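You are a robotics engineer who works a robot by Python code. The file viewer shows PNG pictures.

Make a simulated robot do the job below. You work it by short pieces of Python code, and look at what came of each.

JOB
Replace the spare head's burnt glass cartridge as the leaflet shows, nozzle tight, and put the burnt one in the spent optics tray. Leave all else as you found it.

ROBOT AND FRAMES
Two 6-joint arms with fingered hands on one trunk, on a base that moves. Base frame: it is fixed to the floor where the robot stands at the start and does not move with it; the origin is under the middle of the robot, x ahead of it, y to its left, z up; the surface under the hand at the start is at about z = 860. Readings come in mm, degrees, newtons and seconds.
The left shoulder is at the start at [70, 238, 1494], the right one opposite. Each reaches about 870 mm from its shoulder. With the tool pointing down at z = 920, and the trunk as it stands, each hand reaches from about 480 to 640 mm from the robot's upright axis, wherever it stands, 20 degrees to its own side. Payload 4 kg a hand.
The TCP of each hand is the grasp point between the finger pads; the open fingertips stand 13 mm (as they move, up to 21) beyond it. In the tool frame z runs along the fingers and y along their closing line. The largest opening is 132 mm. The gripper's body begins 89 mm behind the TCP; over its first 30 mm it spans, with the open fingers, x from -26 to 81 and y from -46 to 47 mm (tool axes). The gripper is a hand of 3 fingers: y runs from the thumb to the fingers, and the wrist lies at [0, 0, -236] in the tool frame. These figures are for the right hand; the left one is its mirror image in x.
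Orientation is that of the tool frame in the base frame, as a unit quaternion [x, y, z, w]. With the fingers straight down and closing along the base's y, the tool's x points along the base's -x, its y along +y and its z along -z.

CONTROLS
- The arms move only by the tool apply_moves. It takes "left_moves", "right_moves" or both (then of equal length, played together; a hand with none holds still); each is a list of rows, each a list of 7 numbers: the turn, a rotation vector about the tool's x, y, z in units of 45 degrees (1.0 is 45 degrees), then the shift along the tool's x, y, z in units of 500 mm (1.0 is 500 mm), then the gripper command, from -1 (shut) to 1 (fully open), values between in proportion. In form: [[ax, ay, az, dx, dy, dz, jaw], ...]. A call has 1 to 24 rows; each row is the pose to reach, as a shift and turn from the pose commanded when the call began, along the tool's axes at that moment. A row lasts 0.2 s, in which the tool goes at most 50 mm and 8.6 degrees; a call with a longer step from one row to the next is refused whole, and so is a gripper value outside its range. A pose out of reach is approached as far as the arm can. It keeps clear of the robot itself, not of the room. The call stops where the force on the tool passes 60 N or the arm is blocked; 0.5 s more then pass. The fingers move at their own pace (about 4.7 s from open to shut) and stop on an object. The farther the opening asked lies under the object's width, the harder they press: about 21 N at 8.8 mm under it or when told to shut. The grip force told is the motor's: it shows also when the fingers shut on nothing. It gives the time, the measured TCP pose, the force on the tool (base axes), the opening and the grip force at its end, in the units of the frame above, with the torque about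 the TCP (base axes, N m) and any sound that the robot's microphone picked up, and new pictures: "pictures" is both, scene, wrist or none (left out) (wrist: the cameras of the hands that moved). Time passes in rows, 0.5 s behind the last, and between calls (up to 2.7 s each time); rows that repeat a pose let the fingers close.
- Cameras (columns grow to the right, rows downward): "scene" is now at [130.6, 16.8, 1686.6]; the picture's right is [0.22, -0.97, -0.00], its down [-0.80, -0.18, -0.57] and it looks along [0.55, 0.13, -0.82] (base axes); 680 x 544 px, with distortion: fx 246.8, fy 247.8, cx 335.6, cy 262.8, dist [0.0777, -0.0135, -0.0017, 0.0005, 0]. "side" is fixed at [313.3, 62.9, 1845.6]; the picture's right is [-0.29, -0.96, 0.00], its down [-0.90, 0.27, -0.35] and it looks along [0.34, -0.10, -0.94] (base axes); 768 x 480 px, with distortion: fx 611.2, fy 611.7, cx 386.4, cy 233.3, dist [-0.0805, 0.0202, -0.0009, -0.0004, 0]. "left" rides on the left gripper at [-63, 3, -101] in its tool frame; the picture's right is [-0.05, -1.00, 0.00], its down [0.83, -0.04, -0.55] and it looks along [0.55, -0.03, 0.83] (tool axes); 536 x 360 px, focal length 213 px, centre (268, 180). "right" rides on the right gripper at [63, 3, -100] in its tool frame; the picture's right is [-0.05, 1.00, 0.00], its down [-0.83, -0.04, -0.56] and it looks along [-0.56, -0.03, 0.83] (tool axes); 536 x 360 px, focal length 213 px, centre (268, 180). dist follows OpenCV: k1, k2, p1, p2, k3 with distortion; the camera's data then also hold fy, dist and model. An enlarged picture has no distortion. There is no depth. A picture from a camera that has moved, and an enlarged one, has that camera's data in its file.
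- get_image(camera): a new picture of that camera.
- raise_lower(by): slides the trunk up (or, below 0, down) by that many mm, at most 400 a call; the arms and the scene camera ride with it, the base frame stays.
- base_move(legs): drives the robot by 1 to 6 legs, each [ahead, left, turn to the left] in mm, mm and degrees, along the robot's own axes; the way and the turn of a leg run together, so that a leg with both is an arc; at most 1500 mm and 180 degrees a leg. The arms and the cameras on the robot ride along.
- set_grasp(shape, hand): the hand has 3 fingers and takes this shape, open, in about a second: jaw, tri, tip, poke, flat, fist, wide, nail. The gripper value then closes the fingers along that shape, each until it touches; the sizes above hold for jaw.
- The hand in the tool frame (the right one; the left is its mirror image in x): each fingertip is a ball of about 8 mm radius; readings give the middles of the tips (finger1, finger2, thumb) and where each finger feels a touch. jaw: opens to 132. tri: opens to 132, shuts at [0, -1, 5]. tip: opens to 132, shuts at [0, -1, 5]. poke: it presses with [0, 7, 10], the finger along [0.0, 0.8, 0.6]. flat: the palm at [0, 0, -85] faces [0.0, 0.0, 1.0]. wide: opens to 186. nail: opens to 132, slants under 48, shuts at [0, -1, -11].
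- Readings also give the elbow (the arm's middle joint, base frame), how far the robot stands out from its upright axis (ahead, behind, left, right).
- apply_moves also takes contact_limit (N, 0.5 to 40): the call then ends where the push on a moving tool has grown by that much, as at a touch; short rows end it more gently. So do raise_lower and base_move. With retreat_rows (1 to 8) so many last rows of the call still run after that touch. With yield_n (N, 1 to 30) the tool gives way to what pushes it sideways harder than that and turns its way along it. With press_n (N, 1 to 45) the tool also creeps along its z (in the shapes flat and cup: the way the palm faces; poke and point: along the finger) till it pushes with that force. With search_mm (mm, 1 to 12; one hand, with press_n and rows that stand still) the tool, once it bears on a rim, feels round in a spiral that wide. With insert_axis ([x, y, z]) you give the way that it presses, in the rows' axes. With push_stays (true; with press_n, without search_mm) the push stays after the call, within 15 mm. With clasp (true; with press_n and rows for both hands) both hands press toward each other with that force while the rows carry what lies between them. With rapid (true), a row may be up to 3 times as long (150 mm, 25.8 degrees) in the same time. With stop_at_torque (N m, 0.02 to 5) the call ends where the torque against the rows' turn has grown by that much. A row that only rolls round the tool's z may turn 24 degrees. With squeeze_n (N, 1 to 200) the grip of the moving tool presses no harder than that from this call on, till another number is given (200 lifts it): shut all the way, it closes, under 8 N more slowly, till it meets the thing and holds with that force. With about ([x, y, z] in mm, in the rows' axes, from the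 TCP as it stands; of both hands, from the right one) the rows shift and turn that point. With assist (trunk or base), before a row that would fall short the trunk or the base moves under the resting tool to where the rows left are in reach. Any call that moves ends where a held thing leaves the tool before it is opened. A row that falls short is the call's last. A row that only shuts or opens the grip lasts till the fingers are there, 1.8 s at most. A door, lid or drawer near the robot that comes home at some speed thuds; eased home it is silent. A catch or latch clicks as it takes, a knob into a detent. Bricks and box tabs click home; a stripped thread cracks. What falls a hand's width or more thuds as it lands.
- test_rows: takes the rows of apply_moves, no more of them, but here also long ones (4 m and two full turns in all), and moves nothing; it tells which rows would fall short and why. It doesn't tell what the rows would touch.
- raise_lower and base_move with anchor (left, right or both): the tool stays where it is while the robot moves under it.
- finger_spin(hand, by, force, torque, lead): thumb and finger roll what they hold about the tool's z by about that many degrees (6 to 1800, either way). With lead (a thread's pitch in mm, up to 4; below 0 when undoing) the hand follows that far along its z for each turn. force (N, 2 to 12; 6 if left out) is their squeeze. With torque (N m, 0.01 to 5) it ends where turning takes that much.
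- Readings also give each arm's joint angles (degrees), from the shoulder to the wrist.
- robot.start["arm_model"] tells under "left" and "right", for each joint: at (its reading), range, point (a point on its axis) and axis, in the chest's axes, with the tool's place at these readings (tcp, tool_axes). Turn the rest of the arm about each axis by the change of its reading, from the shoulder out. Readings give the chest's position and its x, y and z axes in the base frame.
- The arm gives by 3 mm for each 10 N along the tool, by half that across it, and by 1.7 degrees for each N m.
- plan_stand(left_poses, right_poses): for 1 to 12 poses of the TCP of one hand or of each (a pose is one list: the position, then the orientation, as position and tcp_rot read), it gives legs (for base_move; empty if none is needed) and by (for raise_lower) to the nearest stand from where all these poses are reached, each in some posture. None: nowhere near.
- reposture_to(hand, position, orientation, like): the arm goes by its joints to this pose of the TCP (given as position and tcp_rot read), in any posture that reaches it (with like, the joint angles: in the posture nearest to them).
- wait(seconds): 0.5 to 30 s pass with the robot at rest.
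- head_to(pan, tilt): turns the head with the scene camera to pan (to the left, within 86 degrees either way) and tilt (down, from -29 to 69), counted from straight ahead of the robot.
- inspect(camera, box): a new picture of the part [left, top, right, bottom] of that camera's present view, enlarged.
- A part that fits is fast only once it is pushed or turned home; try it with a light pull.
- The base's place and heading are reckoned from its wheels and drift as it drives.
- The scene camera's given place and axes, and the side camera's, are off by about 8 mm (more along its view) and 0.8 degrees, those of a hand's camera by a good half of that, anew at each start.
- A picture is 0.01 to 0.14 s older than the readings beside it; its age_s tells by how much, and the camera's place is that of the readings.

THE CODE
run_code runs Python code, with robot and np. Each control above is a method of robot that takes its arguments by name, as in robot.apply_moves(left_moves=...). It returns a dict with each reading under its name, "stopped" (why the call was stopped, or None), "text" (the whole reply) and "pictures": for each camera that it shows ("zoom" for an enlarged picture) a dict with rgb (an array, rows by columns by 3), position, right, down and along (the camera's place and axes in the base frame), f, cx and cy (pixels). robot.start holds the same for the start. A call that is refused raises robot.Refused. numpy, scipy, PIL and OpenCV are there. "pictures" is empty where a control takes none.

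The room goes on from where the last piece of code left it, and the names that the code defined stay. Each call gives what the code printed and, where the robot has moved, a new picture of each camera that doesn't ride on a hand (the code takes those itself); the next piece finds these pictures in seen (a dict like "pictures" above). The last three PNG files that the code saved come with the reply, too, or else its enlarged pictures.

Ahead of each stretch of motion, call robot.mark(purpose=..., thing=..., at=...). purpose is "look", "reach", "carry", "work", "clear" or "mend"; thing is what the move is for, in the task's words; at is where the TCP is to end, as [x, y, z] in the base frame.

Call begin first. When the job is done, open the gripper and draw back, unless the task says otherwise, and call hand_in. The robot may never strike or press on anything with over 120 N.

Request:
begin()

```text
The code runs in /workdir/runs/start0.
time_s: 0.0
left_position: [517.5, 227.6, 1073.0]
left_tcp_rot: [0.0, 1.0, 0.0, -0.001]
left_contact_force: [-0.2, 0.8, -0.2]
left_moment: [0.01, 0.01, 0.02]
left_opening: 131.9
left_finger_force: 0.0
left_shape: jaw
left_fingertips: [[-12.0, 74.0, 4.6], [11.9, 74.9, 4.5], [-0.4, -74.9, 5.1]]
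left_joint angles: [21.4, -1.8, 0.0, 93.0, -1.9, -114.3, 89.9]
left_elbow: [212.8, 225.3, 1207.6]
right_position: [550.2, -313.8, 1072.0]
right_tcp_rot: [0.0, 1.0, 0.0, -0.001]
right_contact_force: [0.0, -0.3, 0.6]
right_moment: [0.01, 0.02, -0.03]
right_opening: 131.8
right_finger_force: 0.0
right_shape: jaw
right_fingertips: [[11.5, 74.5, 5.1], [-12.1, 73.7, 4.6], [0.1, -74.2, 4.4]]
right_joint angles: [27.4, 11.1, 0.0, 82.6, 10.5, -110.0, -91.5]
right_elbow: [242.2, -297.4, 1229.0]
trunk travel left (down, up): [-940.0, 0.0]
robot x, y, heading: [0.3, 0.4, 0.2]
stands out: [605.0, 235.0, 310.0, 399.0]
chest position: [4.3, -0.7, 1493.7]
chest axes: [[1.0, 0.0, -0.0028], [0.0, 1.0, 0.0003], [0.0028, -0.0003, 1.0]]
head pan, tilt: [12.9, 55.3]
at 0 s; pictures: scene, side
```

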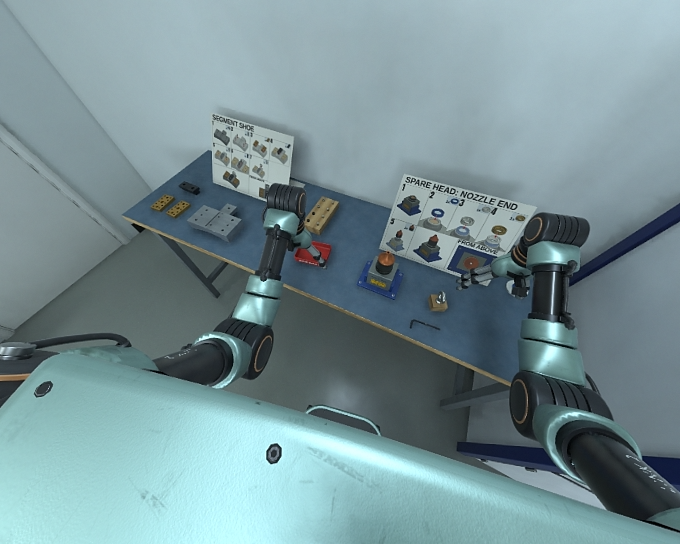

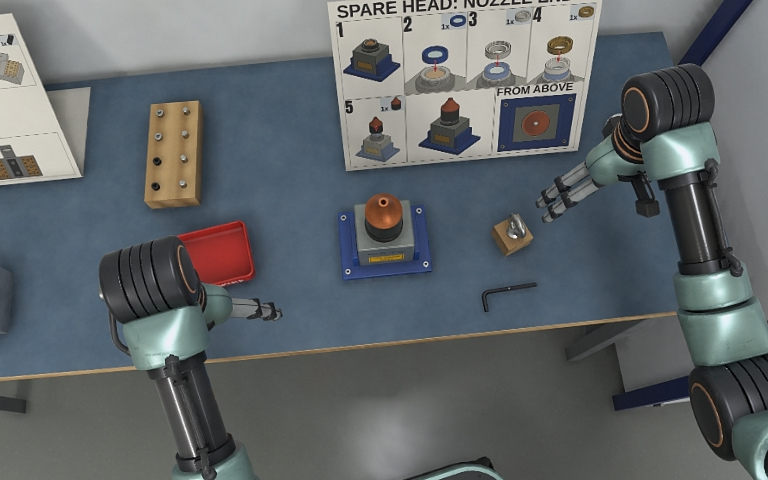

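```python
from PIL import Image
import os
def save(p,name):
    Image.fromarray(np.asarray(p['rgb']).astype(np.uint8)).save(name)
def zoom(cam,box,name):
    r=robot.inspect(camera=cam,box=box); p=r['pictures']['zoom']; save(p,name); return p
z1=zoom('side',[320,0,610,180],'a.png')
z2=zoom('side',[320,170,450,290],'b.png')
z3=zoom('scene',[380,165,545,300],'c.png')
print(z1['rgb'].shape, {k:v for k,v in z1.items() if k!='rgb'})
print(robot.start.keys())
print(robot.start['arm_model'])
```

```text
(480, 768, 3) {'position': array([ 313.3,   62.9, 1845.6]), 'right': array([-0.2912, -0.9567,  0.    ]), 'down': array([-0.8955,  0.2726, -0.3519]), 'along': array([ 0.3367, -0.1025, -0.936 ]), 'f': 1587.6, 'cx': 174.3, 'cy': 618.4, 'age_s': 0.044}
dict_keys(['stopped', 'text', 'time_s', 'left_position', 'left_tcp_rot', 'left_contact_force', 'left_moment', 'left_opening', 'left_finger_force', 'left_shape', 'left_fingertips', 'left_joint angles', 'left_elbow', 'right_position', 'right_tcp_rot', 'right_contact_force', 'right_moment', 'right_opening', 'right_finger_force', 'right_shape', 'right_fingertips', 'right_joint angles', 'right_elbow', 'trunk travel left (down, up)', 'robot x, y, heading', 'stands out', 'chest position', 'chest axes', 'head pan, tilt', 'pictures', 'arm_model'])
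{'left': {'at': [21.37, -1.84, 0.0, 93.03, -1.89, -114.29, 89.89], 'range': [[-66.0, 170.0], [-23.0, 147.0], [0.0, 0.0], [2.0, 144.0], [-164.0, 164.0], [-115.0, 115.0], [-172.0, 172.0]], 'point': [[65.8, 168.3, 0.6], [65.8, 238.1, 0.6], [101.1, 235.0, -88.8], [211.2, 227.7, -286.5], [315.5, 226.9, -271.7], [510.6, 227.3, -182.6], [510.8, 227.3, -237.6]], 'axis': [[0.0, -1.0, 0.0003], [0.9302, 0.0001, 0.367], [0.0, 0.0, 0.0], [-0.0118, -0.9995, 0.0302], [-0.9095, -0.0018, -0.4156], [0.0019, -1.0, 0.0002], [-0.0047, 0.0002, 1.0]], 'slides': [False, False, False, False, False, False, False], 'tcp': [511.7, 227.3, -418.9], 'tool_axes': [[-1.0, 0.0, -0.0047], [0.0, 1.0, -0.0002], [0.0047, -0.0002, -1.0]]}, 'right': {'at': [27.43, 11.14, 0.0, 82.58, 10.53, -110.05, -91.52], 'range': [[-66.0, 170.0], [-23.0, 147.0], [0.0, 0.0], [2.0, 144.0], [-164.0, 164.0], [-115.0, 115.0], [-172.0, 172.0]], 'point': [[65.8, -167.4, 0.7], [65.8, -237.2, 0.7], [109.5, -255.8, -82.9], [238.0, -299.2, -264.2], [342.7, -307.5, -256.7], [543.8, -312.8, -182.3], [544.1, -312.8, -237.3]], 'axis': [[0.0, -1.0, 0.0003], [-0.8863, -0.0001, -0.4632], [0.0, 0.0, 0.0], [-0.0895, -0.9811, 0.1715], [0.9375, -0.0248, 0.347], [-0.0266, -0.9996, 0.0002], [0.0046, -0.0003, -1.0]], 'slides': [False, False, False, False, False, False, False], 'tcp': [544.9, -312.9, -418.6], 'tool_axes': [[-1.0, 0.0, -0.0046], [0.0, 1.0, -0.0003], [0.0046, -0.0003, -1.0]]}}
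at 0 s; pictures: a.png, b.png, c.png
```

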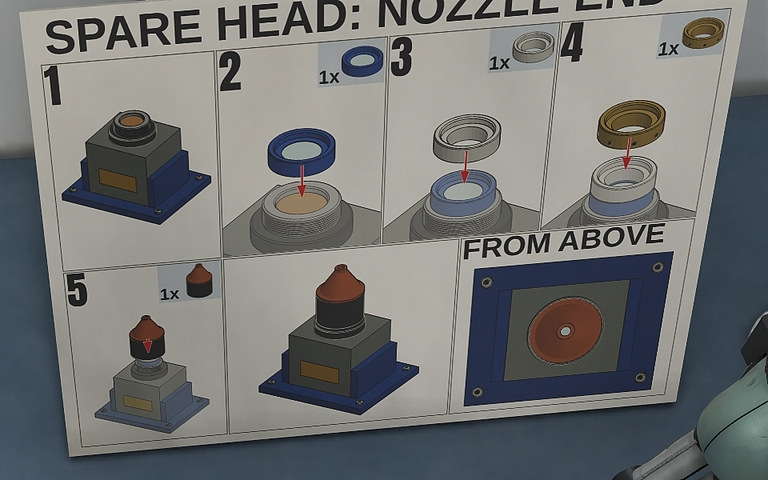

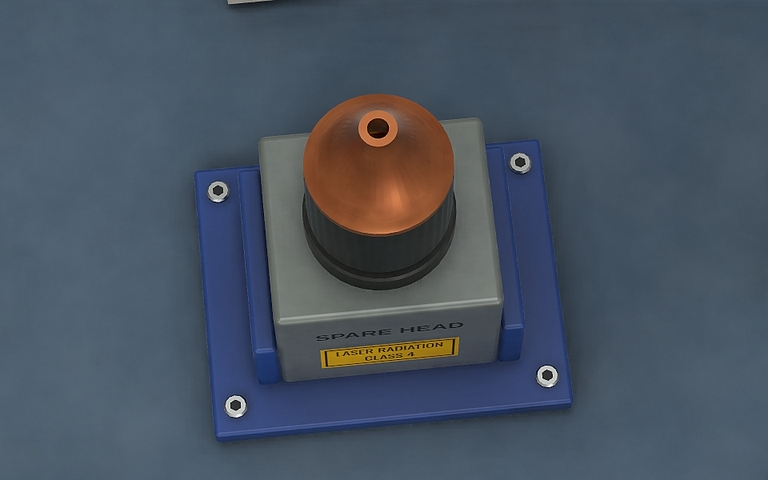

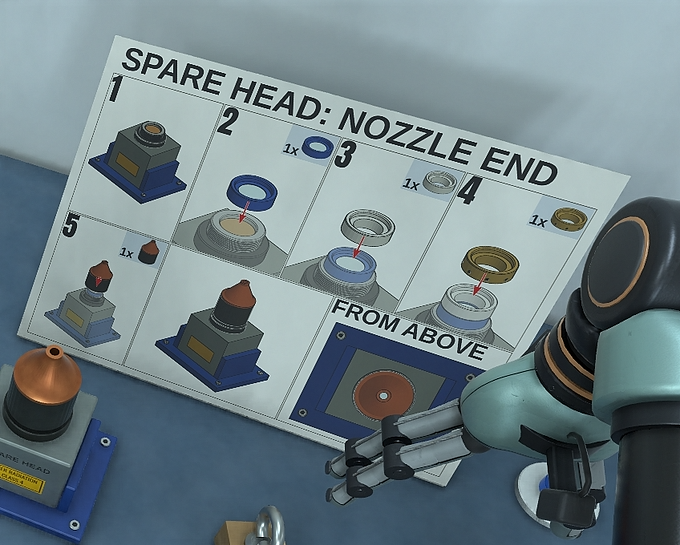

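```python
z1=zoom('side',[400,5,530,95],'a.png')
z2=zoom('side',[490,0,610,90],'b.png')
z3=zoom('scene',[480,250,560,314],'c.png')
```

```text
at 0 s; pictures: a.png, b.png, c.png
```

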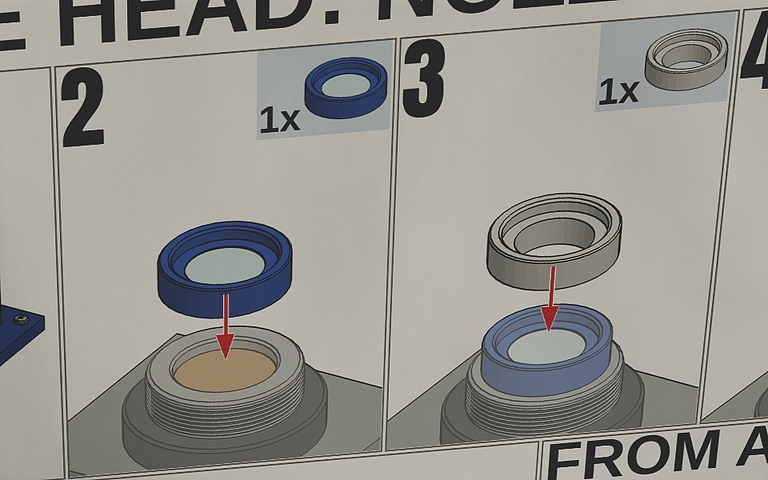

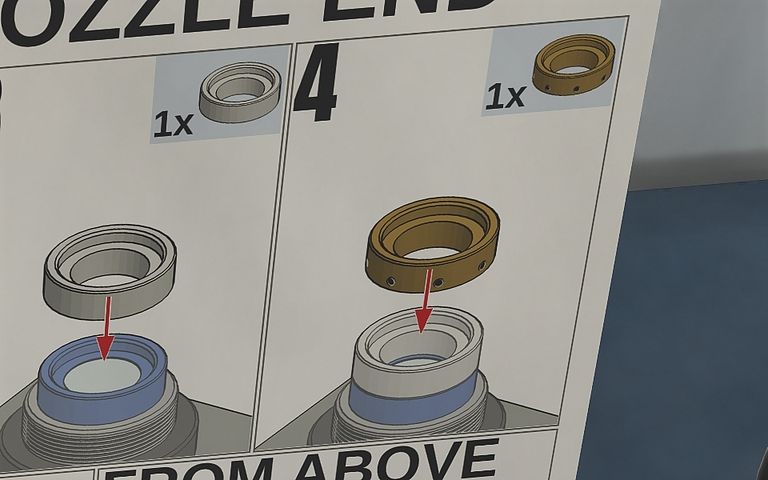

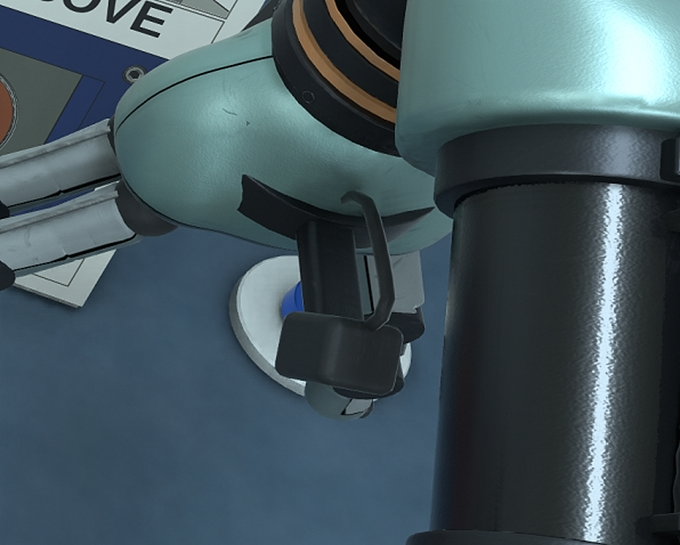

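```python
r=robot.get_image(camera='right'); pr0=r['pictures']['right']; save(pr0,'a.png')
r=robot.get_image(camera='left'); pl0=r['pictures']['left']; save(pl0,'b.png')
z3=zoom('scene',[275,190,365,280],'c.png')
print({k:v for k,v in pr0.items() if k!='rgb'})
```

```text
{'position': array([ 489.4, -309.1, 1171.9]), 'right': array([ 0.0502,  0.9988, -0.0011]), 'down': array([ 0.8313, -0.0411,  0.5542]), 'along': array([ 0.5535, -0.0287, -0.8323]), 'f': 213.4, 'cx': 268.0, 'cy': 180.0, 'age_s': 0.036}
at 0 s; pictures: a.png, b.png, c.png
```

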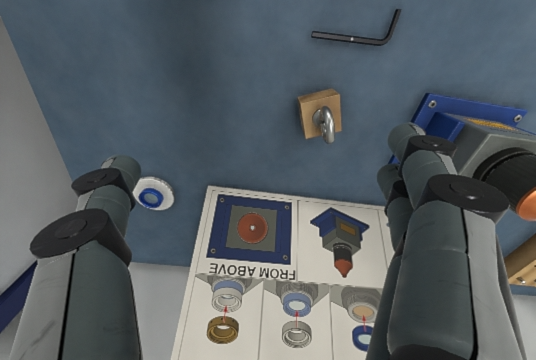

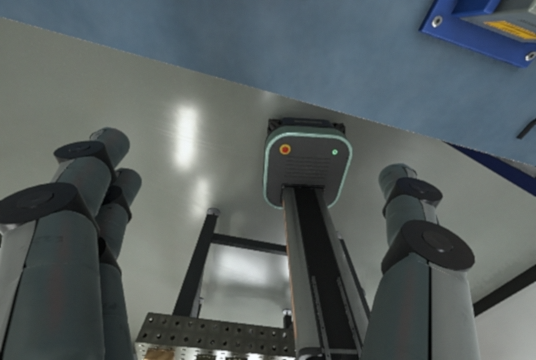

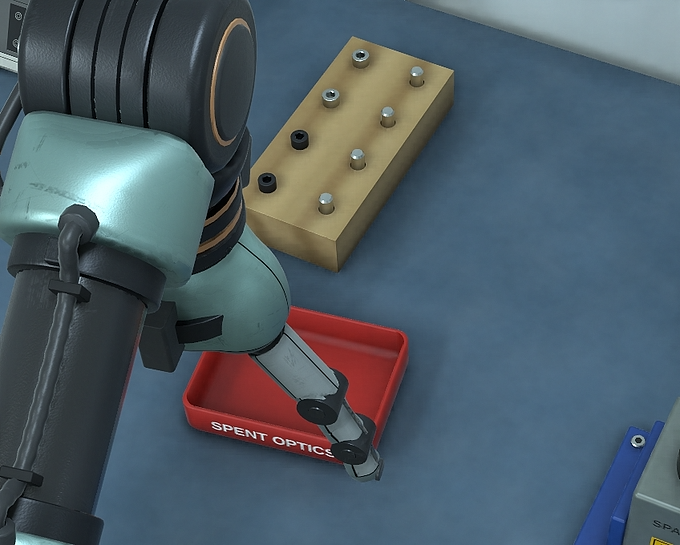

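```python
import cv2
from scipy.spatial.transform import Rotation as Rot
def ray(p,u,v):
    if 'dist' in p and p['dist'] is not None:
        K=np.array([[p['f'],0,p['cx']],[0,p.get('fy',p['f']),p['cy']],[0,0,1.]])
        x,y=cv2.undistortPoints(np.array([[[u,v]]],float),K,np.array(p['dist'],float))[0,0]
    else:
        x=(u-p['cx'])/p['f']; y=(v-p['cy'])/p.get('fy',p['f'])
    d=np.array(p['along'])+x*np.array(p['right'])+y*np.array(p['down'])
    return np.array(p['position'],float), d/np.linalg.norm(d)
def onz(p,u,v,z):
    o,d=ray(p,u,v); return o+d*(z-o[2])/d[2]
def tri(*obs):
    A=np.zeros((3,3));b=np.zeros(3);rs=[]
    for p,u,v in obs:
        o,d=ray(p,u,v);M=np.eye(3)-np.outer(d,d);A+=M;b+=M@o;rs.append((o,M))
    x=np.linalg.solve(A,b)
    return x,[round(float(np.linalg.norm(M@(x-o))),1) for o,M in rs]
def proj(p,X):
    d=np.array(X,float)-np.array(p['position'])
    z=d@np.array(p['along']);x=d@np.array(p['right'])/z;y=d@np.array(p['down'])/z
    return np.array([p['cx']+p['f']*x,p['cy']+p.get('fy',p['f'])*y])
np.set_printoptions(precision=1,suppress=True)
zr_c=zoom('right',[110,165,200,225],'a.png')
zs_h=zoom('scene',[345,240,420,300],'b.png')
zr_h=zoom('right',[376,85,536,235],'c.png')
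zd_h=robot.inspect(camera='side',box=[320,170,450,290])['pictures']['zoom']
for p in (zr_c,zs_h,zr_h,zd_h): print({k:v for k,v in p.items() if k!='rgb'},p['rgb'].shape)
print({k:v for k,v in robot.start['pictures']['side'].items() if k!='rgb'})
```

```text
{'position': array([ 489.4, -309.1, 1171.9]), 'right': array([ 0.1,  1. , -0. ]), 'down': array([ 0.8, -0. ,  0.6]), 'along': array([ 0.6, -0. , -0.8]), 'f': 1271.1, 'cx': 941.0, 'cy': 90.7, 'age_s': 0.036} (360, 536, 3)
{'position': array([ 130.6,   16.8, 1686.6]), 'right': array([ 0.2, -1. , -0. ]), 'down': array([-0.8, -0.2, -0.6]), 'along': array([ 0.6,  0.1, -0.8]), 'f': 2253.4, 'cx': -84.7, 'cy': 207.0, 'age_s': 0.03} (545, 680, 3)
{'position': array([ 489.4, -309.1, 1171.9]), 'right': array([ 0.1,  1. , -0. ]), 'down': array([ 0.8, -0. ,  0.6]), 'along': array([ 0.6, -0. , -0.8]), 'f': 512.2, 'cx': -107.2, 'cy': 228.0, 'age_s': 0.036} (360, 536, 3)
{'position': array([ 313.3,   62.9, 1845.6]), 'right': array([-0.3, -1. ,  0. ]), 'down': array([-0.9,  0.3, -0.4]), 'along': array([ 0.3, -0.1, -0.9]), 'f': 2443.3, 'cx': 389.7, 'cy': 253.1, 'age_s': 0.044} (480, 768, 3)
{'position': array([ 313.3,   62.9, 1845.6]), 'right': array([-0.3, -1. ,  0. ]), 'down': array([-0.9,  0.3, -0.4]), 'along': array([ 0.3, -0.1, -0.9]), 'f': 611.2, 'cx': 386.4, 'cy': 233.3, 'fy': 611.7, 'dist': array([-0.1,  0. , -0. , -0. ,  0. ]), 'model': 'radial', 'age_s': 0.044}
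at 0 s; pictures: a.png, b.png, c.png
```

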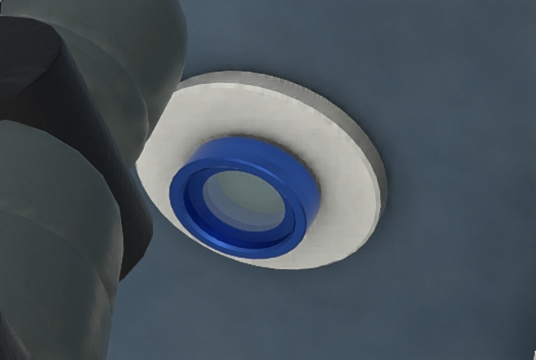

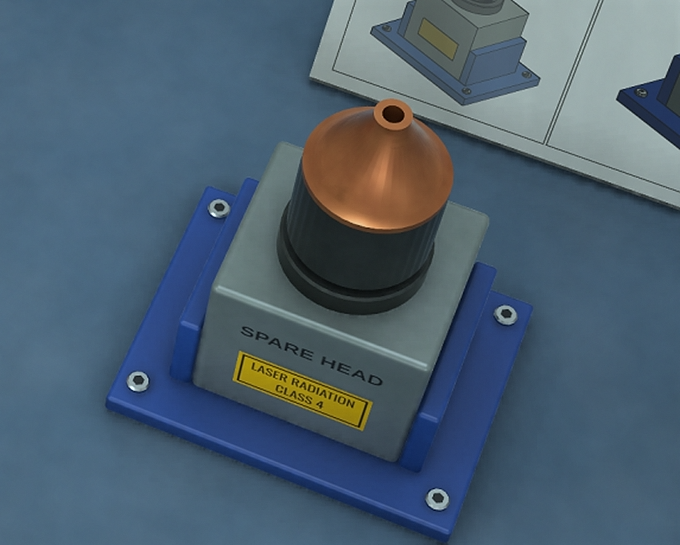

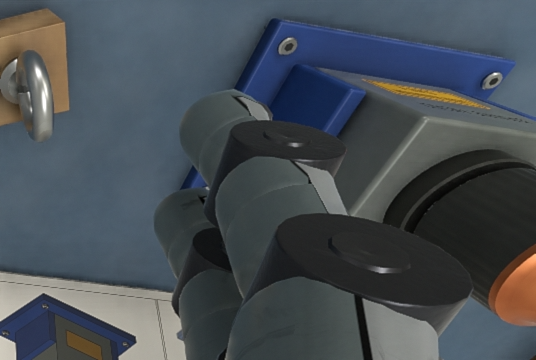

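```python
np.set_printoptions(precision=2,suppress=True)
zl_h=zoom('left',[416,0,536,80],'a.png')
S={'fl':(218,191),'fr':(520,163),'nl':(235,405),'nr':(547,376),'tip':(378,128),'box':(503,301)}
C={'fl':(219,208),'fr':(505,314),'nl':(137,381),'nr':(437,498),'tip':(393,114),'box':(432,368)}
R_={'nr':(288,46),'nl':(492,81),'box':(428,118)}
for k in S:
    print(k,'side+scene',tri((zd_h,*S[k]),(zs_h,*C[k])))
    if k in R_:
        print('   side+right',tri((zd_h,*S[k]),(zr_h,*R_[k])),' scene+right',tri((zs_h,*C[k]),(zr_h,*R_[k])))
print(onz(zr_c,238,208,875))
zs2=zoom('side',[440,180,640,330],'b.png')
zs3=zoom('scene',[400,230,600,400],'c.png')
```

```text
fl side+scene (array([721.17,  15.11, 851.45]), [2.6, 2.6])
fr side+scene (array([ 697.19, -116.21,  845.85]), [1.9, 1.9])
nl side+scene (array([624.41,  35.2 , 851.55]), [1.8, 1.8])
   side+right (array([609.17,  38.01, 874.56]), [7.4, 7.4])  scene+right (array([603.27,  32.18, 880.25]), [3.9, 3.9])
nr side+scene (array([598.87, -95.82, 848.31]), [1.5, 1.5])
   side+right (array([582.91, -89.74, 875.34]), [7.7, 7.7])  scene+right (array([576.7 , -93.53, 881.3 ]), [3.6, 3.6])
tip side+scene (array([ 660.08,  -40.65, 1017.41]), [2.6, 2.6])
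box side+scene (array([611.58, -77.24, 926.28]), [2.1, 2.1])
   side+right (array([595.91, -70.32, 951.35]), [6.9, 6.9])  scene+right (array([589.2 , -75.73, 956.7 ]), [3.0, 3.0])
[ 718.56 -531.58  875.  ]
at 0 s; pictures: a.png, b.png, c.png
```

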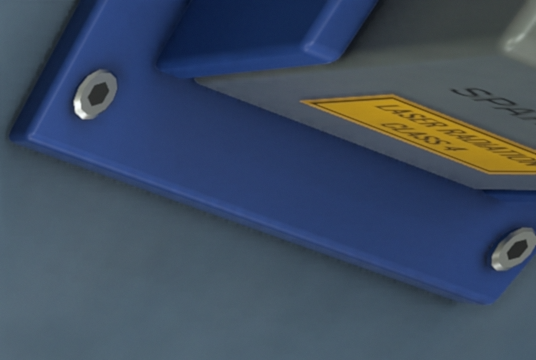

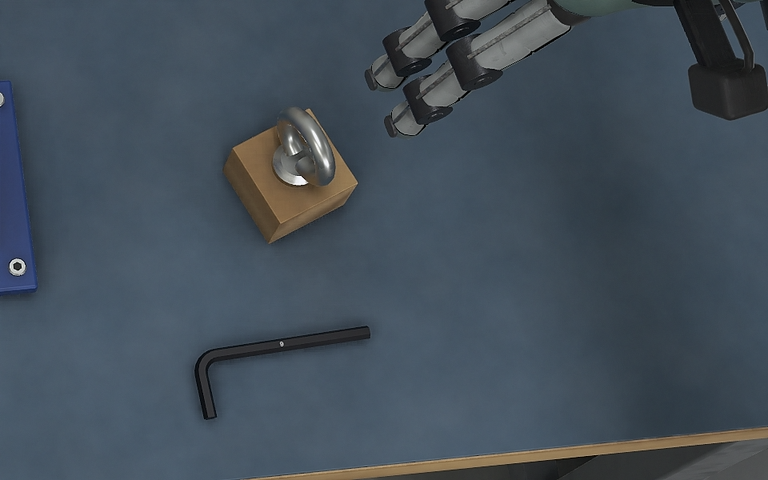

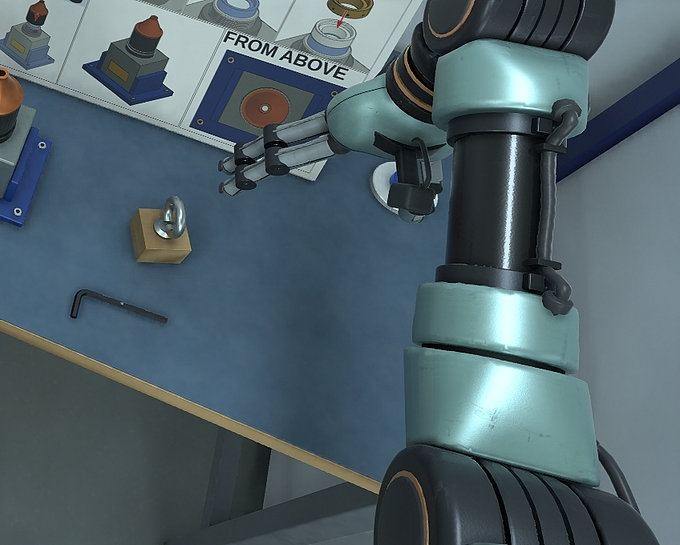

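```python
from scipy.optimize import least_squares
print('L+R nl',tri((zl_h,96,94),(zr_h,492,81)),'nr',tri((zl_h,516,249),(zr_h,288,46)))
sd0=robot.start['pictures']['side']; sc0=robot.start['pictures']['scene']
for n,(u,v) in {'edgeL':(0,377),'edgeM':(400,339),'edgeR':(675,313),'leafL':(346,171),'leafR':(577,150),'trayNR':(255,279),'trayFR':(244,221),'eye':(512,240),'hex1':(537,285),'hex2':(486,311),'farR':(662,32)}.items():
    print(n,onz(sd0,u,v,860))
print('base front',[onz(sd0,450,466,z) for z in (150,250,350)])
print('leaf top',tri((sc0,404,174),(sc0,404,174)) if 0 else '')
AM=robot.start['arm_model']
def fk(hand,q):
    m=AM[hand]; R=np.eye(3); t=np.zeros(3); pts=[]
    for i in range(7):
        a=np.array(m['axis'][i]); p=np.array(m['point'][i])
        pts.append(R@p+t)
        if np.linalg.norm(a)<.5: continue
        Ri=Rot.from_rotvec(a/np.linalg.norm(a)*np.radians(q[i]-m['at'][i])).as_matrix()
        t=t+R@(p-Ri@p); R=R@Ri
    return R@np.array(m['tcp'])+t, R@np.array(m['tool_axes']).T, pts
def Rz(a): return Rot.from_euler('z',a,degrees=True).as_matrix()
R0=np.diag([-1.,1,-1])
def Rd(yaw): return Rz(yaw)@R0
def ik(hand,P,R,base=(0,0,0),h=1493.7,q0=None):
    m=AM[hand]; Rb=Rz(base[2]); c=np.array([base[0],base[1],h])+Rb@np.array([4.3,-.7,0])
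    Pc=Rb.T@(np.array(P,float)-c); Rc=Rb.T@R
    idx=[0,1,3,4,5,6]
    q=np.array(m['at'] if q0 is None else q0,float)
    def f(x):
        qq=q.copy(); qq[idx]=x; p,r,_=fk(hand,qq)
        return np.r_[p-Pc,200*Rot.from_matrix(r@Rc.T).as_rotvec()]
    s=least_squares(f,q[idx]); q[idx]=s.x
    return q,np.linalg.norm(s.fun)
for base in [(150,-150,-11),(180,-150,-11),(200,-120,-15),(180,-100,-5),(200,-150,0),(170,-180,0)]:
    print(base)
    for hand,P in [('right',(645,-37,975)),('right',(645,-37,1075)),('right',(718,-531,872)),('right',(560,-140,868)),('left',(645,-37,975)),('left',(645,-37,1050)),('left',(690,220,875))]:
        q,e=ik(hand,P,Rd(0),base); print('  ',hand,P,q.round(0),round(e,1))
```

```text
L+R nl (array([604.45,  40.23, 870.85]), [1.7, 1.7]) nr (array([577.25, -89.4 , 872.68]), [1.6, 1.6])
edgeL [611.39 632.12 860.  ]
edgeM [486.31 -12.84 860.  ]
edgeR [ 390.76 -465.6   860.  ]
leafL [803.01 -10.46 860.  ]
leafR [ 721.92 -426.87  860.  ]
trayNR [653.64 190.37 860.  ]
trayFR [761.96 185.78 860.  ]
eye [ 593.04 -248.35  860.  ]
hex1 [ 505.47 -259.98  860.  ]
hex2 [ 488.99 -162.42  860.  ]
farR [ 920.7  -704.42  860.  ]
base front [array([251.05, -92.65, 150.  ]), array([254.72, -83.48, 250.  ]), array([258.39, -74.31, 350.  ])]
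leaf top 
(150, -150, -11)
   right (645, -37, 975) [ 46. -42.   0.  11. -30. -66. -56.] 12.7
   right (645, -37, 1075) [ 37. -49.   0.  38. -37. -88. -64.] 0.0
   right (718, -531, 872) [  49.    2.    0.   11.    2.  -54. -104.] 30.8
   right (560, -140, 868) [ 12. -36.   0.  47. -38. -68. -76.] 0.0
   left (645, -37, 975) [   9.   -5.    0.   92.   -5. -100.  101.] 0.0
   left (645, -37, 1050) [  11.   -6.    0.  102.   -7. -113.  100.] 0.0
   left (690, 220, 875) [ 16.  26.   0.  55.  26. -74.  86.] 0.0
(180, -150, -11)
   right (645, -37, 975) [ 37. -44.   0.  21. -36. -72. -58.] 0.0
   right (645, -37, 1075) [ 24. -54.   0.  52. -48. -89. -71.] 0.0
   right (718, -531, 872) [  48.    3.    0.   11.    2.  -56. -104.] 13.3
   right (560, -140, 868) [  3. -38.   0.  57. -42. -68. -80.] 0.0
   left (645, -37, 975) [   3.   -7.    0.   98.   -7. -101.  100.] 0.0
   left (645, -37, 1050) [   6.   -9.    0.  108.   -9. -114.   98.] 0.0
   left (690, 220, 875) [  8.  27.   0.  64.  28. -75.  89.] 0.0
(200, -120, -15)
   right (645, -37, 975) [ 22. -48.   0.  40. -45. -76. -69.] 0.0
   right (645, -37, 1075) [ 12. -60.   0.  61. -58. -87. -80.] 0.0
   right (718, -531, 872) [  48.    2.    0.   11.    2.  -56. -107.] 16.6
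   right (560, -140, 868) [ -2. -39.   0.  63. -43. -67. -87.] 0.0
   left (645, -37, 975) [  -1.   -9.    0.  103.   -9. -102.  103.] 0.0
   left (645, -37, 1050) [   2.  -11.    0.  113.  -12. -115.  100.] 0.0
   left (690, 220, 875) [ -2.  30.   0.  75.  31. -75.  97.] 0.0
(180, -100, -5)
   right (645, -37, 975) [ 19. -41.   0.  56. -39. -83. -74.] 0.0
   right (645, -37, 1075) [ 16. -50.   0.  73. -48. -95. -82.] 0.0
   right (718, -531, 872) [  47.   13.    0.   11.   10.  -57. -110.] 8.6
   right (560, -140, 868) [ -1. -31.   0.  72. -33. -73. -85.] 0.0
   left (645, -37, 975) [  8. -22.   0.  88. -22. -96.  96.] 0.0
   left (645, -37, 1050) [  10.  -26.    0.   99.  -27. -108.   91.] 0.0
   left (690, 220, 875) [ 15.  15.   0.  62.  15. -78.  88.] 0.0
(200, -150, 0)
   right (645, -37, 975) [ 16. -43.   0.  58. -41. -82. -68.] 0.0
   right (645, -37, 1075) [ 13. -53.   0.  74. -51. -93. -77.] 0.0
   right (718, -531, 872) [  25.   15.    0.   46.   14.  -73. -101.] 0.0
   right (560, -140, 868) [ -5. -34.   0.  73. -36. -71. -80.] 0.0
   left (645, -37, 975) [  5. -21.   0.  92. -21. -97.  89.] 0.0
   left (645, -37, 1050) [   7.  -26.    0.  102.  -27. -108.   84.] 0.0
   left (690, 220, 875) [ 17.  15.   0.  59.  15. -77.  82.] 0.0
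(170, -180, 0)
   right (645, -37, 975) [ 32. -40.   0.  36. -34. -78. -58.] 0.0
   right (645, -37, 1075) [ -75. -132.    0.   58. -164.  -43.  -55.] 0.0
   right (718, -531, 872) [  33.   11.    0.   35.   10.  -69. -100.] 0.0
   right (560, -140, 868) [  3. -34.   0.  62. -36. -71. -74.] 0.0
   left (645, -37, 975) [ 11. -15.   0.  87. -15. -98.  91.] 0.0
   left (645, -37, 1050) [  13.  -18.    0.   97.  -18. -110.   88.] 0.0
   left (690, 220, 875) [ 27.  17.   0.  44.  15. -72.  77.] 0.0
at 0 s; pictures: none, as the robot has not moved
```

```python
zt=zoom('side',[160,205,280,300],'a.png')
zt2=robot.inspect(camera='scene',box=[275,190,365,280])['pictures']['zoom']
for uv in [(183,404),(411,330),(372,452)]: print(onz(zt2,*uv,885))
def margin(hand,q):
    r=np.array(AM[hand]['range']); r[3,0]=18
    idx=[0,1,3,4,5]
    return min(np.min(q[idx]-r[idx,0]),np.min(r[idx,1]-q[idx]))
# reach map in the robot's frame for the right hand, tool down
import itertools,time
t=time.time()
xs=np.arange(0,740,40); ys=np.arange(40,-860,-40)
maps={}
for dz in (-620,-560,-520,-470,-420):
    M=np.full((len(xs),len(ys)),-99.)
    for i,x in enumerate(xs):
        for j,y in enumerate(ys):
            d=np.linalg.norm([x-70,y+238,dz+236])
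            if d>640: continue
            q,e=ik('right',(x,y,1493.7+dz),Rd(0))
            if e<1: M[i,j]=margin('right',q)
    maps[dz]=M
    print(dz,'y:',' '.join('%4d'%y for y in ys))
    for i,x in list(enumerate(xs))[::-1]:
        if (M[i]>0).any(): print('x=%4d '%x,' '.join('%4d'%m if m>0 else '   .' for m in M[i]))
print(time.time()-t)
```

```text
.    .    .    .    1    3    3    3    2    1    0    .    .    .    .    1    6   14   22    .    .    .
-560 y:   40    0  -40  -80 -120 -160 -200 -240 -280 -320 -360 -400 -440 -480 -520 -560 -600 -640 -680 -720 -760 -800 -840
x= 600     .    .    .    .    9   15   18   19   18   15    8    .    .    .    .    .    .    .    .    .    .    .    .
x= 560     .    0    3    6   10   14   18   23   27   31   32   27   19    4    .    .    .    .    .    .    .    .    .
x= 520     .    .    0    4    8   13   18   23   25   26   28   29   32   30   18    .    .    .    .    .    .    .    .
x= 480     .    .    .    1    6   12   17   22   22   23   25   27   29   32   35   24    3    .    .    .    .    .    .
x= 440     .    .    .    .    4   10   16   20   21   22   24   26   29   31   34   36   26    4    .    .    .    .    .
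x= 400     .    .    .    .    1    8   15   20   20   22   24   27   30   33   35   38   39   25    .    .    .    .    .
x= 360     .    .    .    .    .    6   14   20   20   23   26   29   33   36   39   41   43   36   20    .    .    .    .
x= 320     .    .    .    .    .    4   13   21   22   24   28   33   37   42   45   47    .    .   31    8    .    .    .
x= 280     .    .    .    .    .    1   12   23   24   27   31   35    .    .    .   36   39   44   39   22    .    .    .
x= 240     .    .    .    .    .    .   11   23   23   25    .    .    .    .   22   22    .    .   39   30    .    .    .
x= 200     .    .    .    .    .    .    9   19   20    .    .    .    .   11    6    .    .    .   25   35   13    .    .
x= 160     .    .    .    .    .    .    8   16   17   16   13    9    3    .    .    .    .    .   11   25   19    .    .
x= 120     .    .    .    .    .    .    8   10   10    8    5    0    .    .    .    .    .    .    .    .    .    .    .
x=  80     .    .    .    .    .    .    2    3    2    0    .    .    .    .    .    .    .    .    .    5   24    .    .
x=  40     .    .    .    .    .    .    .    .    .    .    .    .    .    .    .    .    .    .    .    .   18    .    .
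-520 y:   40    0  -40  -80 -120 -160 -200 -240 -280 -320 -360 -400 -440 -480 -520 -560 -600 -640 -680 -720 -760 -800 -840
x= 640     .    .    .    .    .    .    .    1    .    .    .    .    .    .    .    .    .    .    .    .    .    .    .
x= 600     .    .    4    7   11   14   19   23   27   29   25   18    6    .    .    .    .    .    .    .    .    .    .
x= 560     .    .    1    5    9   13   18   21   22   23   24   26   29   23    8    .    .    .    .    .    .    .    .
x= 520     .    .    .    2    7   12   17   17   18   19   20   22   25   27   31   19    .    .    .    .    .    .    .
x= 480     .    .    .    .    5   10   15   15   15   16   18   20   23   26   28   31   23    .    .    .    .    .    .
x= 440     .    .    .    .    2    8   14   13   14   15   17   20   23   26   29   31   33   23    .    .    .    .    .
x= 400     .    .    .    .    .    6   13   12   13   15   18   22   25   29   32   34   35   36   20    .    .    .    .
x= 360     .    .    .    .    .    4   13   12   13   16   20   25   30   34   38   40   41   41    .    .    .    .    .
x= 320     .    .    .    .    .    0   12   13   15   19   24   30   37   41    .    .   44   48   41   25    .    .    .
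x= 280     .    .    .    .    .    .   10   16   17   22   24    .    .   27   24   23    .    .    .   34   11    .    .
x= 240     .    .    .    .    .    .    8   15   16    .    .    .    .    .    .    .    .    .    .   38   21    .    .
x= 200     .    .    .    .    .    .    6   11    .    .    .    .    .    .    .    .    .    .    .    .    .    .    .
x= 160     .    .    .    .    .    .    4    8    9   11    6    .    .    .    .    .    .    .    .    .   25    3    .
x= 120     .    .    .    .    .    .    3    6    7    3    .    .    .    .    .    .    .    .    .    .   10    9    .
x=  80     .    .    .    .    .    .    .    .    .    .    .    .    .    .    .    .    .    .    .    .    .   11    .
x=  40     .    .    .    .    .    .    .    .    .    .    .    .    .    .    .    .    .    .    .    .    .   11    .
-470 y:   40    0  -40  -80 -120 -160 -200 -240 -280 -320 -360 -400 -440 -480 -520 -560 -600 -640 -680 -720 -760 -800 -840
x= 640     .    .    .    3   11   15   19   23   22   19   13    1    .    .    .    .    .    .    .    .    .    .    .
x= 600     .    .    2    6   10   14   18   18   18   19   21   23   25   13    .    .    .    .    .    .    .    .    .
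x= 560     .    .    .    3    8   12   13   13   13   14   15   17   20   23   26   10    .    .    .    .    .    .    .
x= 520     .    .    .    0    5   10    9    9    9   10   12   14   17   19   22   26   18    .    .    .    .    .    .
x= 480     .    .    .    .    2    8    7    6    7    8   10   13   16   19   21   24   27   20    .    .    .    .    .
x= 440     .    .    .    .    .    6    5    4    5    7   10   13   17   20   23   26   28   29   18    .    .    .    .
x= 400     .    .    .    .    .    3    4    3    4    7   11   16   21   25   29   31   32   32   33   12    .    .    .
x= 360     .    .    .    .    .    0    4    3    5    9   15   21   28   34   39    4    1   40   38   27    .    .    .
x= 320     .    .    .    .    .    .    6    4    6   12   20   26    7   13    .    .   22   35    .    .   17    .    .
x= 280     .    .    .    .    .    .    6    6    9   14    0   20    .    .    .    .    .    .    .   38   27    .    .
x= 240     .    .    .    .    .    .    3    7    7    9    1    .    .    .    .    .    .    .    .    .   34    9    .
x= 200     .    .    .    .    .    .    .    2    3    .    .    .    .    .    .    .    .    .    .    .    .   18    .
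x= 160     .    .    .    .    .    .    .    .    0    2    .    .    .    .    .    .    .    .    .    .    .   23    .
x= 120     .    .    .    .    .    .    .    .    .    .    .    .    .    .    .    .    .    .    .    .    .    3    .
-420 y:   40    0  -40  -80 -120 -160 -200 -240 -280 -320 -360 -400 -440 -480 -520 -560 -600 -640 -680 -720 -760 -800 -840
x= 680     .    .    .    .    .    .    .    1    .    .    .    .    .    .    .    .    .    .    .    .    .    .    .
x= 640     .    .    4    7   10   14   17   16   17   18   20   20    9    .    .    .    .    .    .    .    .    .    .
x= 600     .    .    1    4    9   11   10    9   10   11   12   14   17   21   13    .    .    .    .    .    .    .    .
x= 560     .    .    .    2    6    6    5    4    5    6    7    9   12   15   18   22    2    .    .    .    .    .    .
x= 520     .    .    .    .    4    2    1    1    1    2    4    7    9   12   15   18   22   10    .    .    .    .    .
x= 480     .    .    .    .    0    0    .    .    .    0    3    6    9   12   15   18   20   23   11    .    .    .    .
x= 440     .    .    .    .    .    .    .    .    .    .    3    7   12   16   19   21   23   24   25    5    .    .    .
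x= 400     .    .    .    .    .    .    .    .    .    .    5   11   18   23   28   30   31    4    .    .    .    .    .
x= 360     .    .    .    .    .    .    .    .    .    2   10   20   30   35   33    .   33   45   38   33   16    .    .
x= 320     .    .    .    .    .    .    .    .    .    7   16   19    .    .    .    .    .    .    .   12    .    .    .
x= 280     .    .    .    .    .    .    0    .    1    7   10    .    .    .    .    .    .    .    .    .   36   14    .
x= 240     .    .    .    .    .    .    .    .    0    2    .    .    .    .    .    .    .    .    .    .    .   23    .
x= 160     .    .    .    .    .    .    .    .    .    .    .    .    .    .    .    .    .    .    .    .    .    .    3
x= 120     .    .    .    .    .    .    .    .    .    .    .    .    .    .    .    .    .    .    .    .    .    .   10
x=  80     .    .    .    .    .    .    .    .    .    .    .    .    .    .    .    .    .    .    .    .    .    .    7
34.07880902290344
at 0 s; pictures: a.png
```

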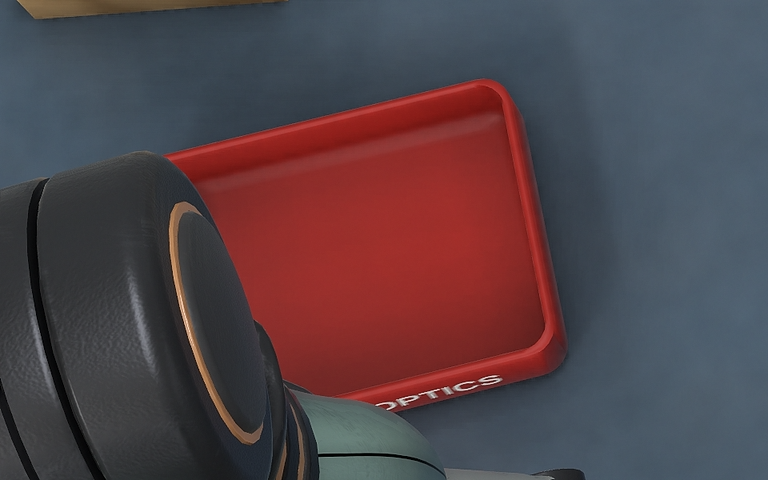

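```python
zl1=robot.inspect(camera='side',box=[320,0,610,180])['pictures']['zoom']
zl2=robot.inspect(camera='scene',box=[380,165,545,300])['pictures']['zoom']
zl3=zoom('right',[160,170,420,360],'a.png')
# bundle adjust the four cameras
cams={'side':0,'scene':1,'right':2,'left':3}
obs=[]
for k in S: obs+= [(k,'side',zd_h,S[k]),(k,'scene',zs_h,C[k])]
for k in R_: obs.append((k,'right',zr_h,R_[k]))
obs+=[('nl','left',zl_h,(96,94)),('nr','left',zl_h,(516,249))]
obs+=[('lfBL','side',zl1,(69,456)),('lfBL','scene',zl2,(17,336)),('lfBR','side',zl1,(677,401)),('lfBR','scene',zl2,(446,487)),('lfBR','right',pr0,(208,186))]
obs+=[('frTR','side',zl1,(731,12)),('frTL','side',zl1,(41,65)),('frTL','scene',zl2,(112,72)),('fr34','side',zl1,(558,23)),('fr34','scene',zl2,(462,175))]
obs+=[('hex','side',zs2,(282,344)),('hex','scene',zs3,(123,304)),('hex','right',pr0,(352,39))]
obs+=[('eyeA','side',zs2,(357,183)),('eyeA','scene',zs3,(191,249)),('eyeA','right',pr0,(298,98))]
obs=[o for o in obs if o[0]!='frTR']
def corr(p,c):
    q=dict(p); Rm=Rot.from_rotvec(np.radians(c[3:])).as_matrix()
    q['position']=np.array(p['position'])+c[:3]
    for k in('right','down','along'): q[k]=Rm@np.array(p[k])
    return q
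names=sorted({o[0] for o in obs})
X0=np.array([tri(*[(o[2],*o[3]) for o in obs if o[0]==n])[0] for n in names])
def res(x):
    c=x[:24].reshape(4,6); X=x[24:].reshape(-1,3); r=[]
    for n,cn,p,uv in obs: r+=list((proj(corr(p,c[cams[cn]]),X[names.index(n)])-uv)/1.0)
    for i,s in enumerate((1,1,.55,.55)): r+=list(c[i,:3]/(6*s))+list(c[i,3:]/(.55*s))
    zs=[X[names.index(n),2] for n in('fl','fr','nl','nr')]; r+=list((np.array(zs)-np.mean(zs))/.3)
    return np.array(r)
s=least_squares(res,np.r_[np.zeros(24),X0.ravel()]); cc=s.x[:24].reshape(4,6); XX=dict(zip(names,s.x[24:].reshape(-1,3)))
print(s.cost);print(cc)
for n in names: print(n,XX[n])
sdc=corr(sd0,cc[0]); scc=corr(sc0,cc[1])
n=np.cross(XX['lfBR']-XX['lfBL'],XX['frTL']-XX['lfBL']); n/=np.linalg.norm(n); print('leaflet n',n)
for uv in [(115,36),(631,177)]:
    o,d=ray(corr(zl2,cc[1]),*uv); print('top',o+d*((XX['lfBL']-o)@n)/(d@n))
print('screen foot',tri((sdc,613,398),(scc,458,443)))
ztc=corr(zt,cc[0]); print('tray',[onz(ztc,*uv,885) for uv in [(505,75),(565,345)]],[onz(corr(zt2,cc[1]),*uv,885) for uv in [(181,406),(411,330)]])
print('cart',onz(corr(zr_c,cc[2]),238,208,877))
p=corr(zd_h,cc[0]); 
for z in (1000,1005,1010,1015): print(z,onz(p,379,163,z),np.linalg.norm(onz(p,304,163,z)-onz(p,454,163,z)))
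```

```text
23.44333667661175
[[-3.11 -1.8   1.84  0.41  0.47 -0.5 ]
 [-4.77  6.46  7.24 -0.02  0.27  0.15]
 [ 3.06  3.5  -0.31  0.2  -0.17  0.16]
 [-0.68 -4.91 -2.43  0.1  -0.01 -0.07]]
box [590.47 -68.95 953.15]
eyeA [ 561.98 -268.74  895.26]
fl [698.42  20.48 876.39]
fr [ 671.74 -106.41  876.39]
fr34 [ 860.13 -343.52 1092.5 ]
frTL [ 913.04  -44.91 1104.8 ]
hex [ 498.19 -206.55  869.34]
lfBL [788.14  -9.08 864.32]
lfBR [ 699.98 -420.27  867.86]
nl [604.53  40.44 876.24]
nr [577.88 -86.92 876.47]
tip [ 638.95  -34.05 1039.9 ]
leaflet n [-0.86  0.19  0.47]
top [ 928.44  -40.28 1130.87]
top [ 839.5  -448.38 1131.75]
screen foot (array([ 256.36, -608.37,   28.33]), [0.4, 0.4])
tray [array([742.66, 184.34, 885.  ]), array([643.82, 186.73, 885.  ])] [array([652.58, 318.07, 885.  ]), array([748.61, 185.31, 885.  ])]
cart [ 721.21 -524.6   877.  ]
1000 [ 641.59  -34.89 1000.  ] 56.13900267730482
1005 [ 639.63  -34.32 1005.  ] 55.80777722423911
1010 [ 637.68  -33.75 1010.  ] 55.476551771173426
1015 [ 635.72  -33.19 1015.  ] 55.14532631810773
at 0 s; pictures: a.png
```

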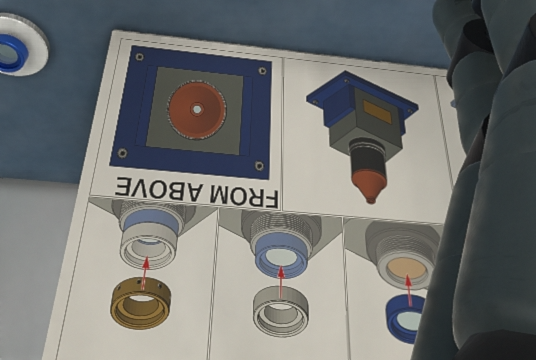

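```python
print('screen post far',tri((sdc,700,48),(scc,590,272)), [onz(sdc,700,48,z) for z in (800,900,1000)])
print('screen bottom',[onz(sdc,u,v,30) for u,v in[(615,345),(622,388)]])
H=np.array([638.5,-33.5]); CART=np.array([721,-525.]); TRAY=np.array([698,251.])
def elbow_w(q,base,hand='right'):
    _,_,pts=fk(hand,q); Rb=Rz(base[2]); return np.array([base[0],base[1],1493.7])+Rb@(pts[3]+[4.3,0,0])
for base in [(140,-120,30),(150,-130,32),(140,-80,25),(170,-70,25),(160,-40,20),(170,-10,15),(150,-100,30),(170,-100,32)]:
    print(base,'hand after drive',np.array([base[0],base[1],0])+Rz(base[2])@[550,-314,1072])
    for P in [(*H,975),(*H,1045),(*CART,874),(560,-400,868),(560,-150,868)]:
        q,e=ik('right',P,Rd(base[2]),base,q0=[10,10,0,70,10,-85,-90]); print('  ',P,q.round(0),round(e,1),'m',round(margin('right',q)),'elbow',elbow_w(q,base).round(0))
```

```text
screen post far (array([ 821.03, -739.06,  894.65]), [10.8, 10.8]) [array([ 872.87, -804.35,  800.  ]), array([ 819.15, -721.72,  900.  ]), array([ 765.43, -639.1 , 1000.  ])]
screen bottom [array([ 397.45, -677.64,   30.  ]), array([ 274.34, -645.53,   30.  ])]
(140, -120, 30) hand after drive [ 773.31 -116.93 1072.  ]
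   (np.float64(638.5), np.float64(-33.5), 975) [ 11. -10.   0.  88. -10. -99. -90.] 0.0 m 13 elbow [ 368. -197. 1190.]
   (np.float64(638.5), np.float64(-33.5), 1045) [  13.  -12.    0.   98.  -13. -111.  -92.] 0.0 m 4 elbow [ 372. -183. 1196.]
   (np.float64(721.0), np.float64(-525.0), 874) [  -3.   47.    0.   49.   57.  -61. -123.] 0.0 m 31 elbow [ 453. -485. 1276.]
   (560, -400, 868) [-34.  42.   0.  96.  40. -60. -86.] 0.0 m 32 elbow [ 333. -532. 1282.]
   (560, -150, 868) [-11.  -0.   0.  93.  -0. -83. -90.] 0.0 m 23 elbow [ 292. -304. 1174.]
(150, -130, 32) hand after drive [ 782.82 -104.83 1072.  ]
   (np.float64(638.5), np.float64(-33.5), 975) [   9.  -10.    0.   91.  -10. -100.  -90.] 0.0 m 13 elbow [ 373. -204. 1187.]
   (np.float64(638.5), np.float64(-33.5), 1045) [  11.  -12.    0.  100.  -13. -112.  -92.] 0.0 m 3 elbow [ 377. -189. 1193.]
   (np.float64(721.0), np.float64(-525.0), 874) [ -11.   50.    0.   55.   61.  -59. -120.] 0.0 m 37 elbow [ 457. -506. 1285.]
   (560, -400, 868) [-38.  43.   0.  98.  39. -58. -84.] 0.0 m 28 elbow [ 348. -543. 1291.]
   (560, -150, 868) [-13.  -1.   0.  95.  -1. -82. -90.] 0.0 m 22 elbow [ 298. -313. 1175.]
(140, -80, 25) hand after drive [ 771.17 -132.14 1072.  ]
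   (np.float64(638.5), np.float64(-33.5), 975) [ 10. -11.   0.  89. -11. -99. -90.] 0.0 m 12 elbow [ 355. -173. 1190.]
   (np.float64(638.5), np.float64(-33.5), 1045) [  12.  -13.    0.   99.  -14. -111.  -92.] 0.0 m 4 elbow [ 360. -158. 1196.]
   (np.float64(721.0), np.float64(-525.0), 874) [  11.   44.    0.   36.   50.  -63. -129.] 0.0 m 18 elbow [ 463. -436. 1273.]
   (560, -400, 868) [-30.  42.   0.  92.  42. -62. -89.] 0.0 m 36 elbow [ 312. -500. 1274.]
   (560, -150, 868) [-11.   0.   0.  93.   1. -83. -90.] 0.0 m 23 elbow [ 279. -280. 1174.]
(170, -70, 25) hand after drive [ 801.17 -122.14 1072.  ]
   (np.float64(638.5), np.float64(-33.5), 975) [   4.  -13.    0.   96.  -13. -100.  -91.] 0.0 m 10 elbow [ 352. -166. 1186.]
   (np.float64(638.5), np.float64(-33.5), 1045) [   7.  -16.    0.  105.  -17. -112.  -94.] 0.0 m 3 elbow [ 357. -147. 1192.]
   (np.float64(721.0), np.float64(-525.0), 874) [  -0.   47.    0.   47.   56.  -62. -125.] 0.0 m 29 elbow [ 459. -455. 1275.]
   (560, -400, 868) [-36.  45.   0.  95.  42. -58. -86.] 0.0 m 30 elbow [ 328. -506. 1293.]
   (560, -150, 868) [-16.  -0.   0.  98.  -0. -82. -90.] 0.0 m 23 elbow [ 280. -280. 1178.]
(160, -40, 20) hand after drive [ 784.23 -146.95 1072.  ]
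   (np.float64(638.5), np.float64(-33.5), 975) [  6. -14.   0.  93. -14. -99. -91.] 0.0 m 9 elbow [ 342. -144. 1189.]
   (np.float64(638.5), np.float64(-33.5), 1045) [   9.  -17.    0.  103.  -18. -111.  -94.] 0.0 m 4 elbow [ 348. -126. 1195.]
   (np.float64(721.0), np.float64(-525.0), 874) [  19.   42.    0.   27.   45.  -62. -132.] 0.0 m 9 elbow [ 482. -402. 1279.]
   (560, -400, 868) [-28.  43.   0.  90.  43. -62. -90.] 0.0 m 38 elbow [ 301. -472. 1272.]
   (560, -150, 868) [-13.   0.   0.  95.   0. -83. -90.] 0.0 m 23 elbow [ 269. -255. 1175.]
(170, -10, 15) hand after drive [ 782.53 -170.95 1072.  ]
   (np.float64(638.5), np.float64(-33.5), 975) [  6. -16.   0.  93. -17. -99. -91.] 0.0 m 7 elbow [ 334. -118. 1191.]
   (np.float64(638.5), np.float64(-33.5), 1045) [   8.  -20.    0.  103.  -21. -110.  -95.] 0.0 m 3 elbow [ 339.  -98. 1199.]
   (np.float64(721.0), np.float64(-525.0), 874) [  33.   39.    0.   11.   38.  -56. -137.] 5.2 m -7 elbow [ 509. -372. 1302.]
   (560, -400, 868) [-24.  41.   0.  87.  42. -65. -92.] 0.0 m 42 elbow [ 287. -442. 1260.]
   (560, -150, 868) [-12.  -0.   0.  95.  -0. -83. -90.] 0.0 m 23 elbow [ 261. -229. 1175.]
(150, -100, 30) hand after drive [ 783.31  -96.93 1072.  ]
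   (np.float64(638.5), np.float64(-33.5), 975) [   7.   -9.    0.   93.   -9. -100.  -90.] 0.0 m 14 elbow [ 366. -193. 1184.]
   (np.float64(638.5), np.float64(-33.5), 1045) [  10.  -11.    0.  103.  -11. -112.  -92.] 0.0 m 3 elbow [ 372. -178. 1189.]
   (np.float64(721.0), np.float64(-525.0), 874) [  -6.   49.    0.   49.   60.  -60. -125.] 0.0 m 31 elbow [ 459. -474. 1282.]
   (560, -400, 868) [-38.  45.   0.  96.  42. -56. -85.] 0.0 m 28 elbow [ 343. -526. 1299.]
   (560, -150, 868) [-14.   2.   0.  96.   2. -82. -90.] 0.0 m 25 elbow [ 292. -304. 1176.]
(170, -100, 32) hand after drive [ 802.82  -74.83 1072.  ]
   (np.float64(638.5), np.float64(-33.5), 975) [   3.   -9.    0.   98.   -9. -101.  -91.] 0.0 m 14 elbow [ 370. -198. 1180.]
   (np.float64(638.5), np.float64(-33.5), 1045) [   6.  -11.    0.  108.  -11. -113.  -93.] 0.0 m 2 elbow [ 376. -182. 1184.]
   (np.float64(721.0), np.float64(-525.0), 874) [ -16.   52.    0.   56.   67.  -56. -123.] 0.0 m 38 elbow [ 467. -493. 1298.]
   (560, -400, 868) [-106.  133.    0.   98.  -32.  -23.   74.] 0.0 m -40 elbow [ 650. -357. 1405.]
   (560, -150, 868) [-19.   2.   0. 100.   2. -81. -90.] 0.0 m 25 elbow [ 299. -313. 1181.]
at 0 s; pictures: none, as the robot has not moved
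```

```python
robot.mark(purpose='reach',thing='nozzle',at=[638,-34,985])
r=robot.base_move(legs=[[98,-128,28]]); print(r['text']); last=r
r=robot.get_image(camera='right'); pr1=r['pictures']['right']; save(pr1,'a.png')
```

```text
time_s: 2.5
left_position: [473.2, 350.2, 1073.2]
left_tcp_rot: [-0.25, 0.968, 0.001, -0.001]
left_contact_force: [-0.3, 0.3, -0.1]
left_moment: [-0.01, 0.03, -0.01]
left_opening: 131.9
left_finger_force: 0.1
left_shape: jaw
left_fingertips: [[-12.0, 74.0, 4.6], [11.9, 74.9, 4.5], [-0.4, -74.9, 5.1]]
left_joint angles: [21.4, -1.9, 0.0, 93.1, -1.9, -114.4, 89.9]
left_elbow: [206.8, 204.4, 1205.3]
right_position: [764.2, -105.2, 1071.0]
right_tcp_rot: [-0.251, 0.968, 0.001, 0.0]
right_contact_force: [-0.8, -0.6, 0.2]
right_moment: [-0.01, 0.02, 0.0]
right_opening: 131.8
right_finger_force: 0.0
right_shape: jaw
right_fingertips: [[11.5, 74.5, 5.1], [-12.1, 73.7, 4.6], [0.1, -74.2, 4.4]]
right_joint angles: [27.4, 11.2, 0.0, 82.6, 10.6, -110.1, -91.5]
right_elbow: [487.8, -244.4, 1226.7]
trunk travel left (down, up): [-940.0, 0.0]
robot x, y, heading: [129.0, -98.6, 28.9]
stands out: [605.0, 268.0, 310.0, 399.0]
chest position: [133.8, -97.6, 1493.9]
chest axes: [[0.8745, 0.485, -0.0033], [-0.485, 0.8745, 0.0005], [0.0031, 0.0011, 1.0]]
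head pan, tilt: [12.9, 55.3]
at 2 s; pictures: scene, side, a.png
```

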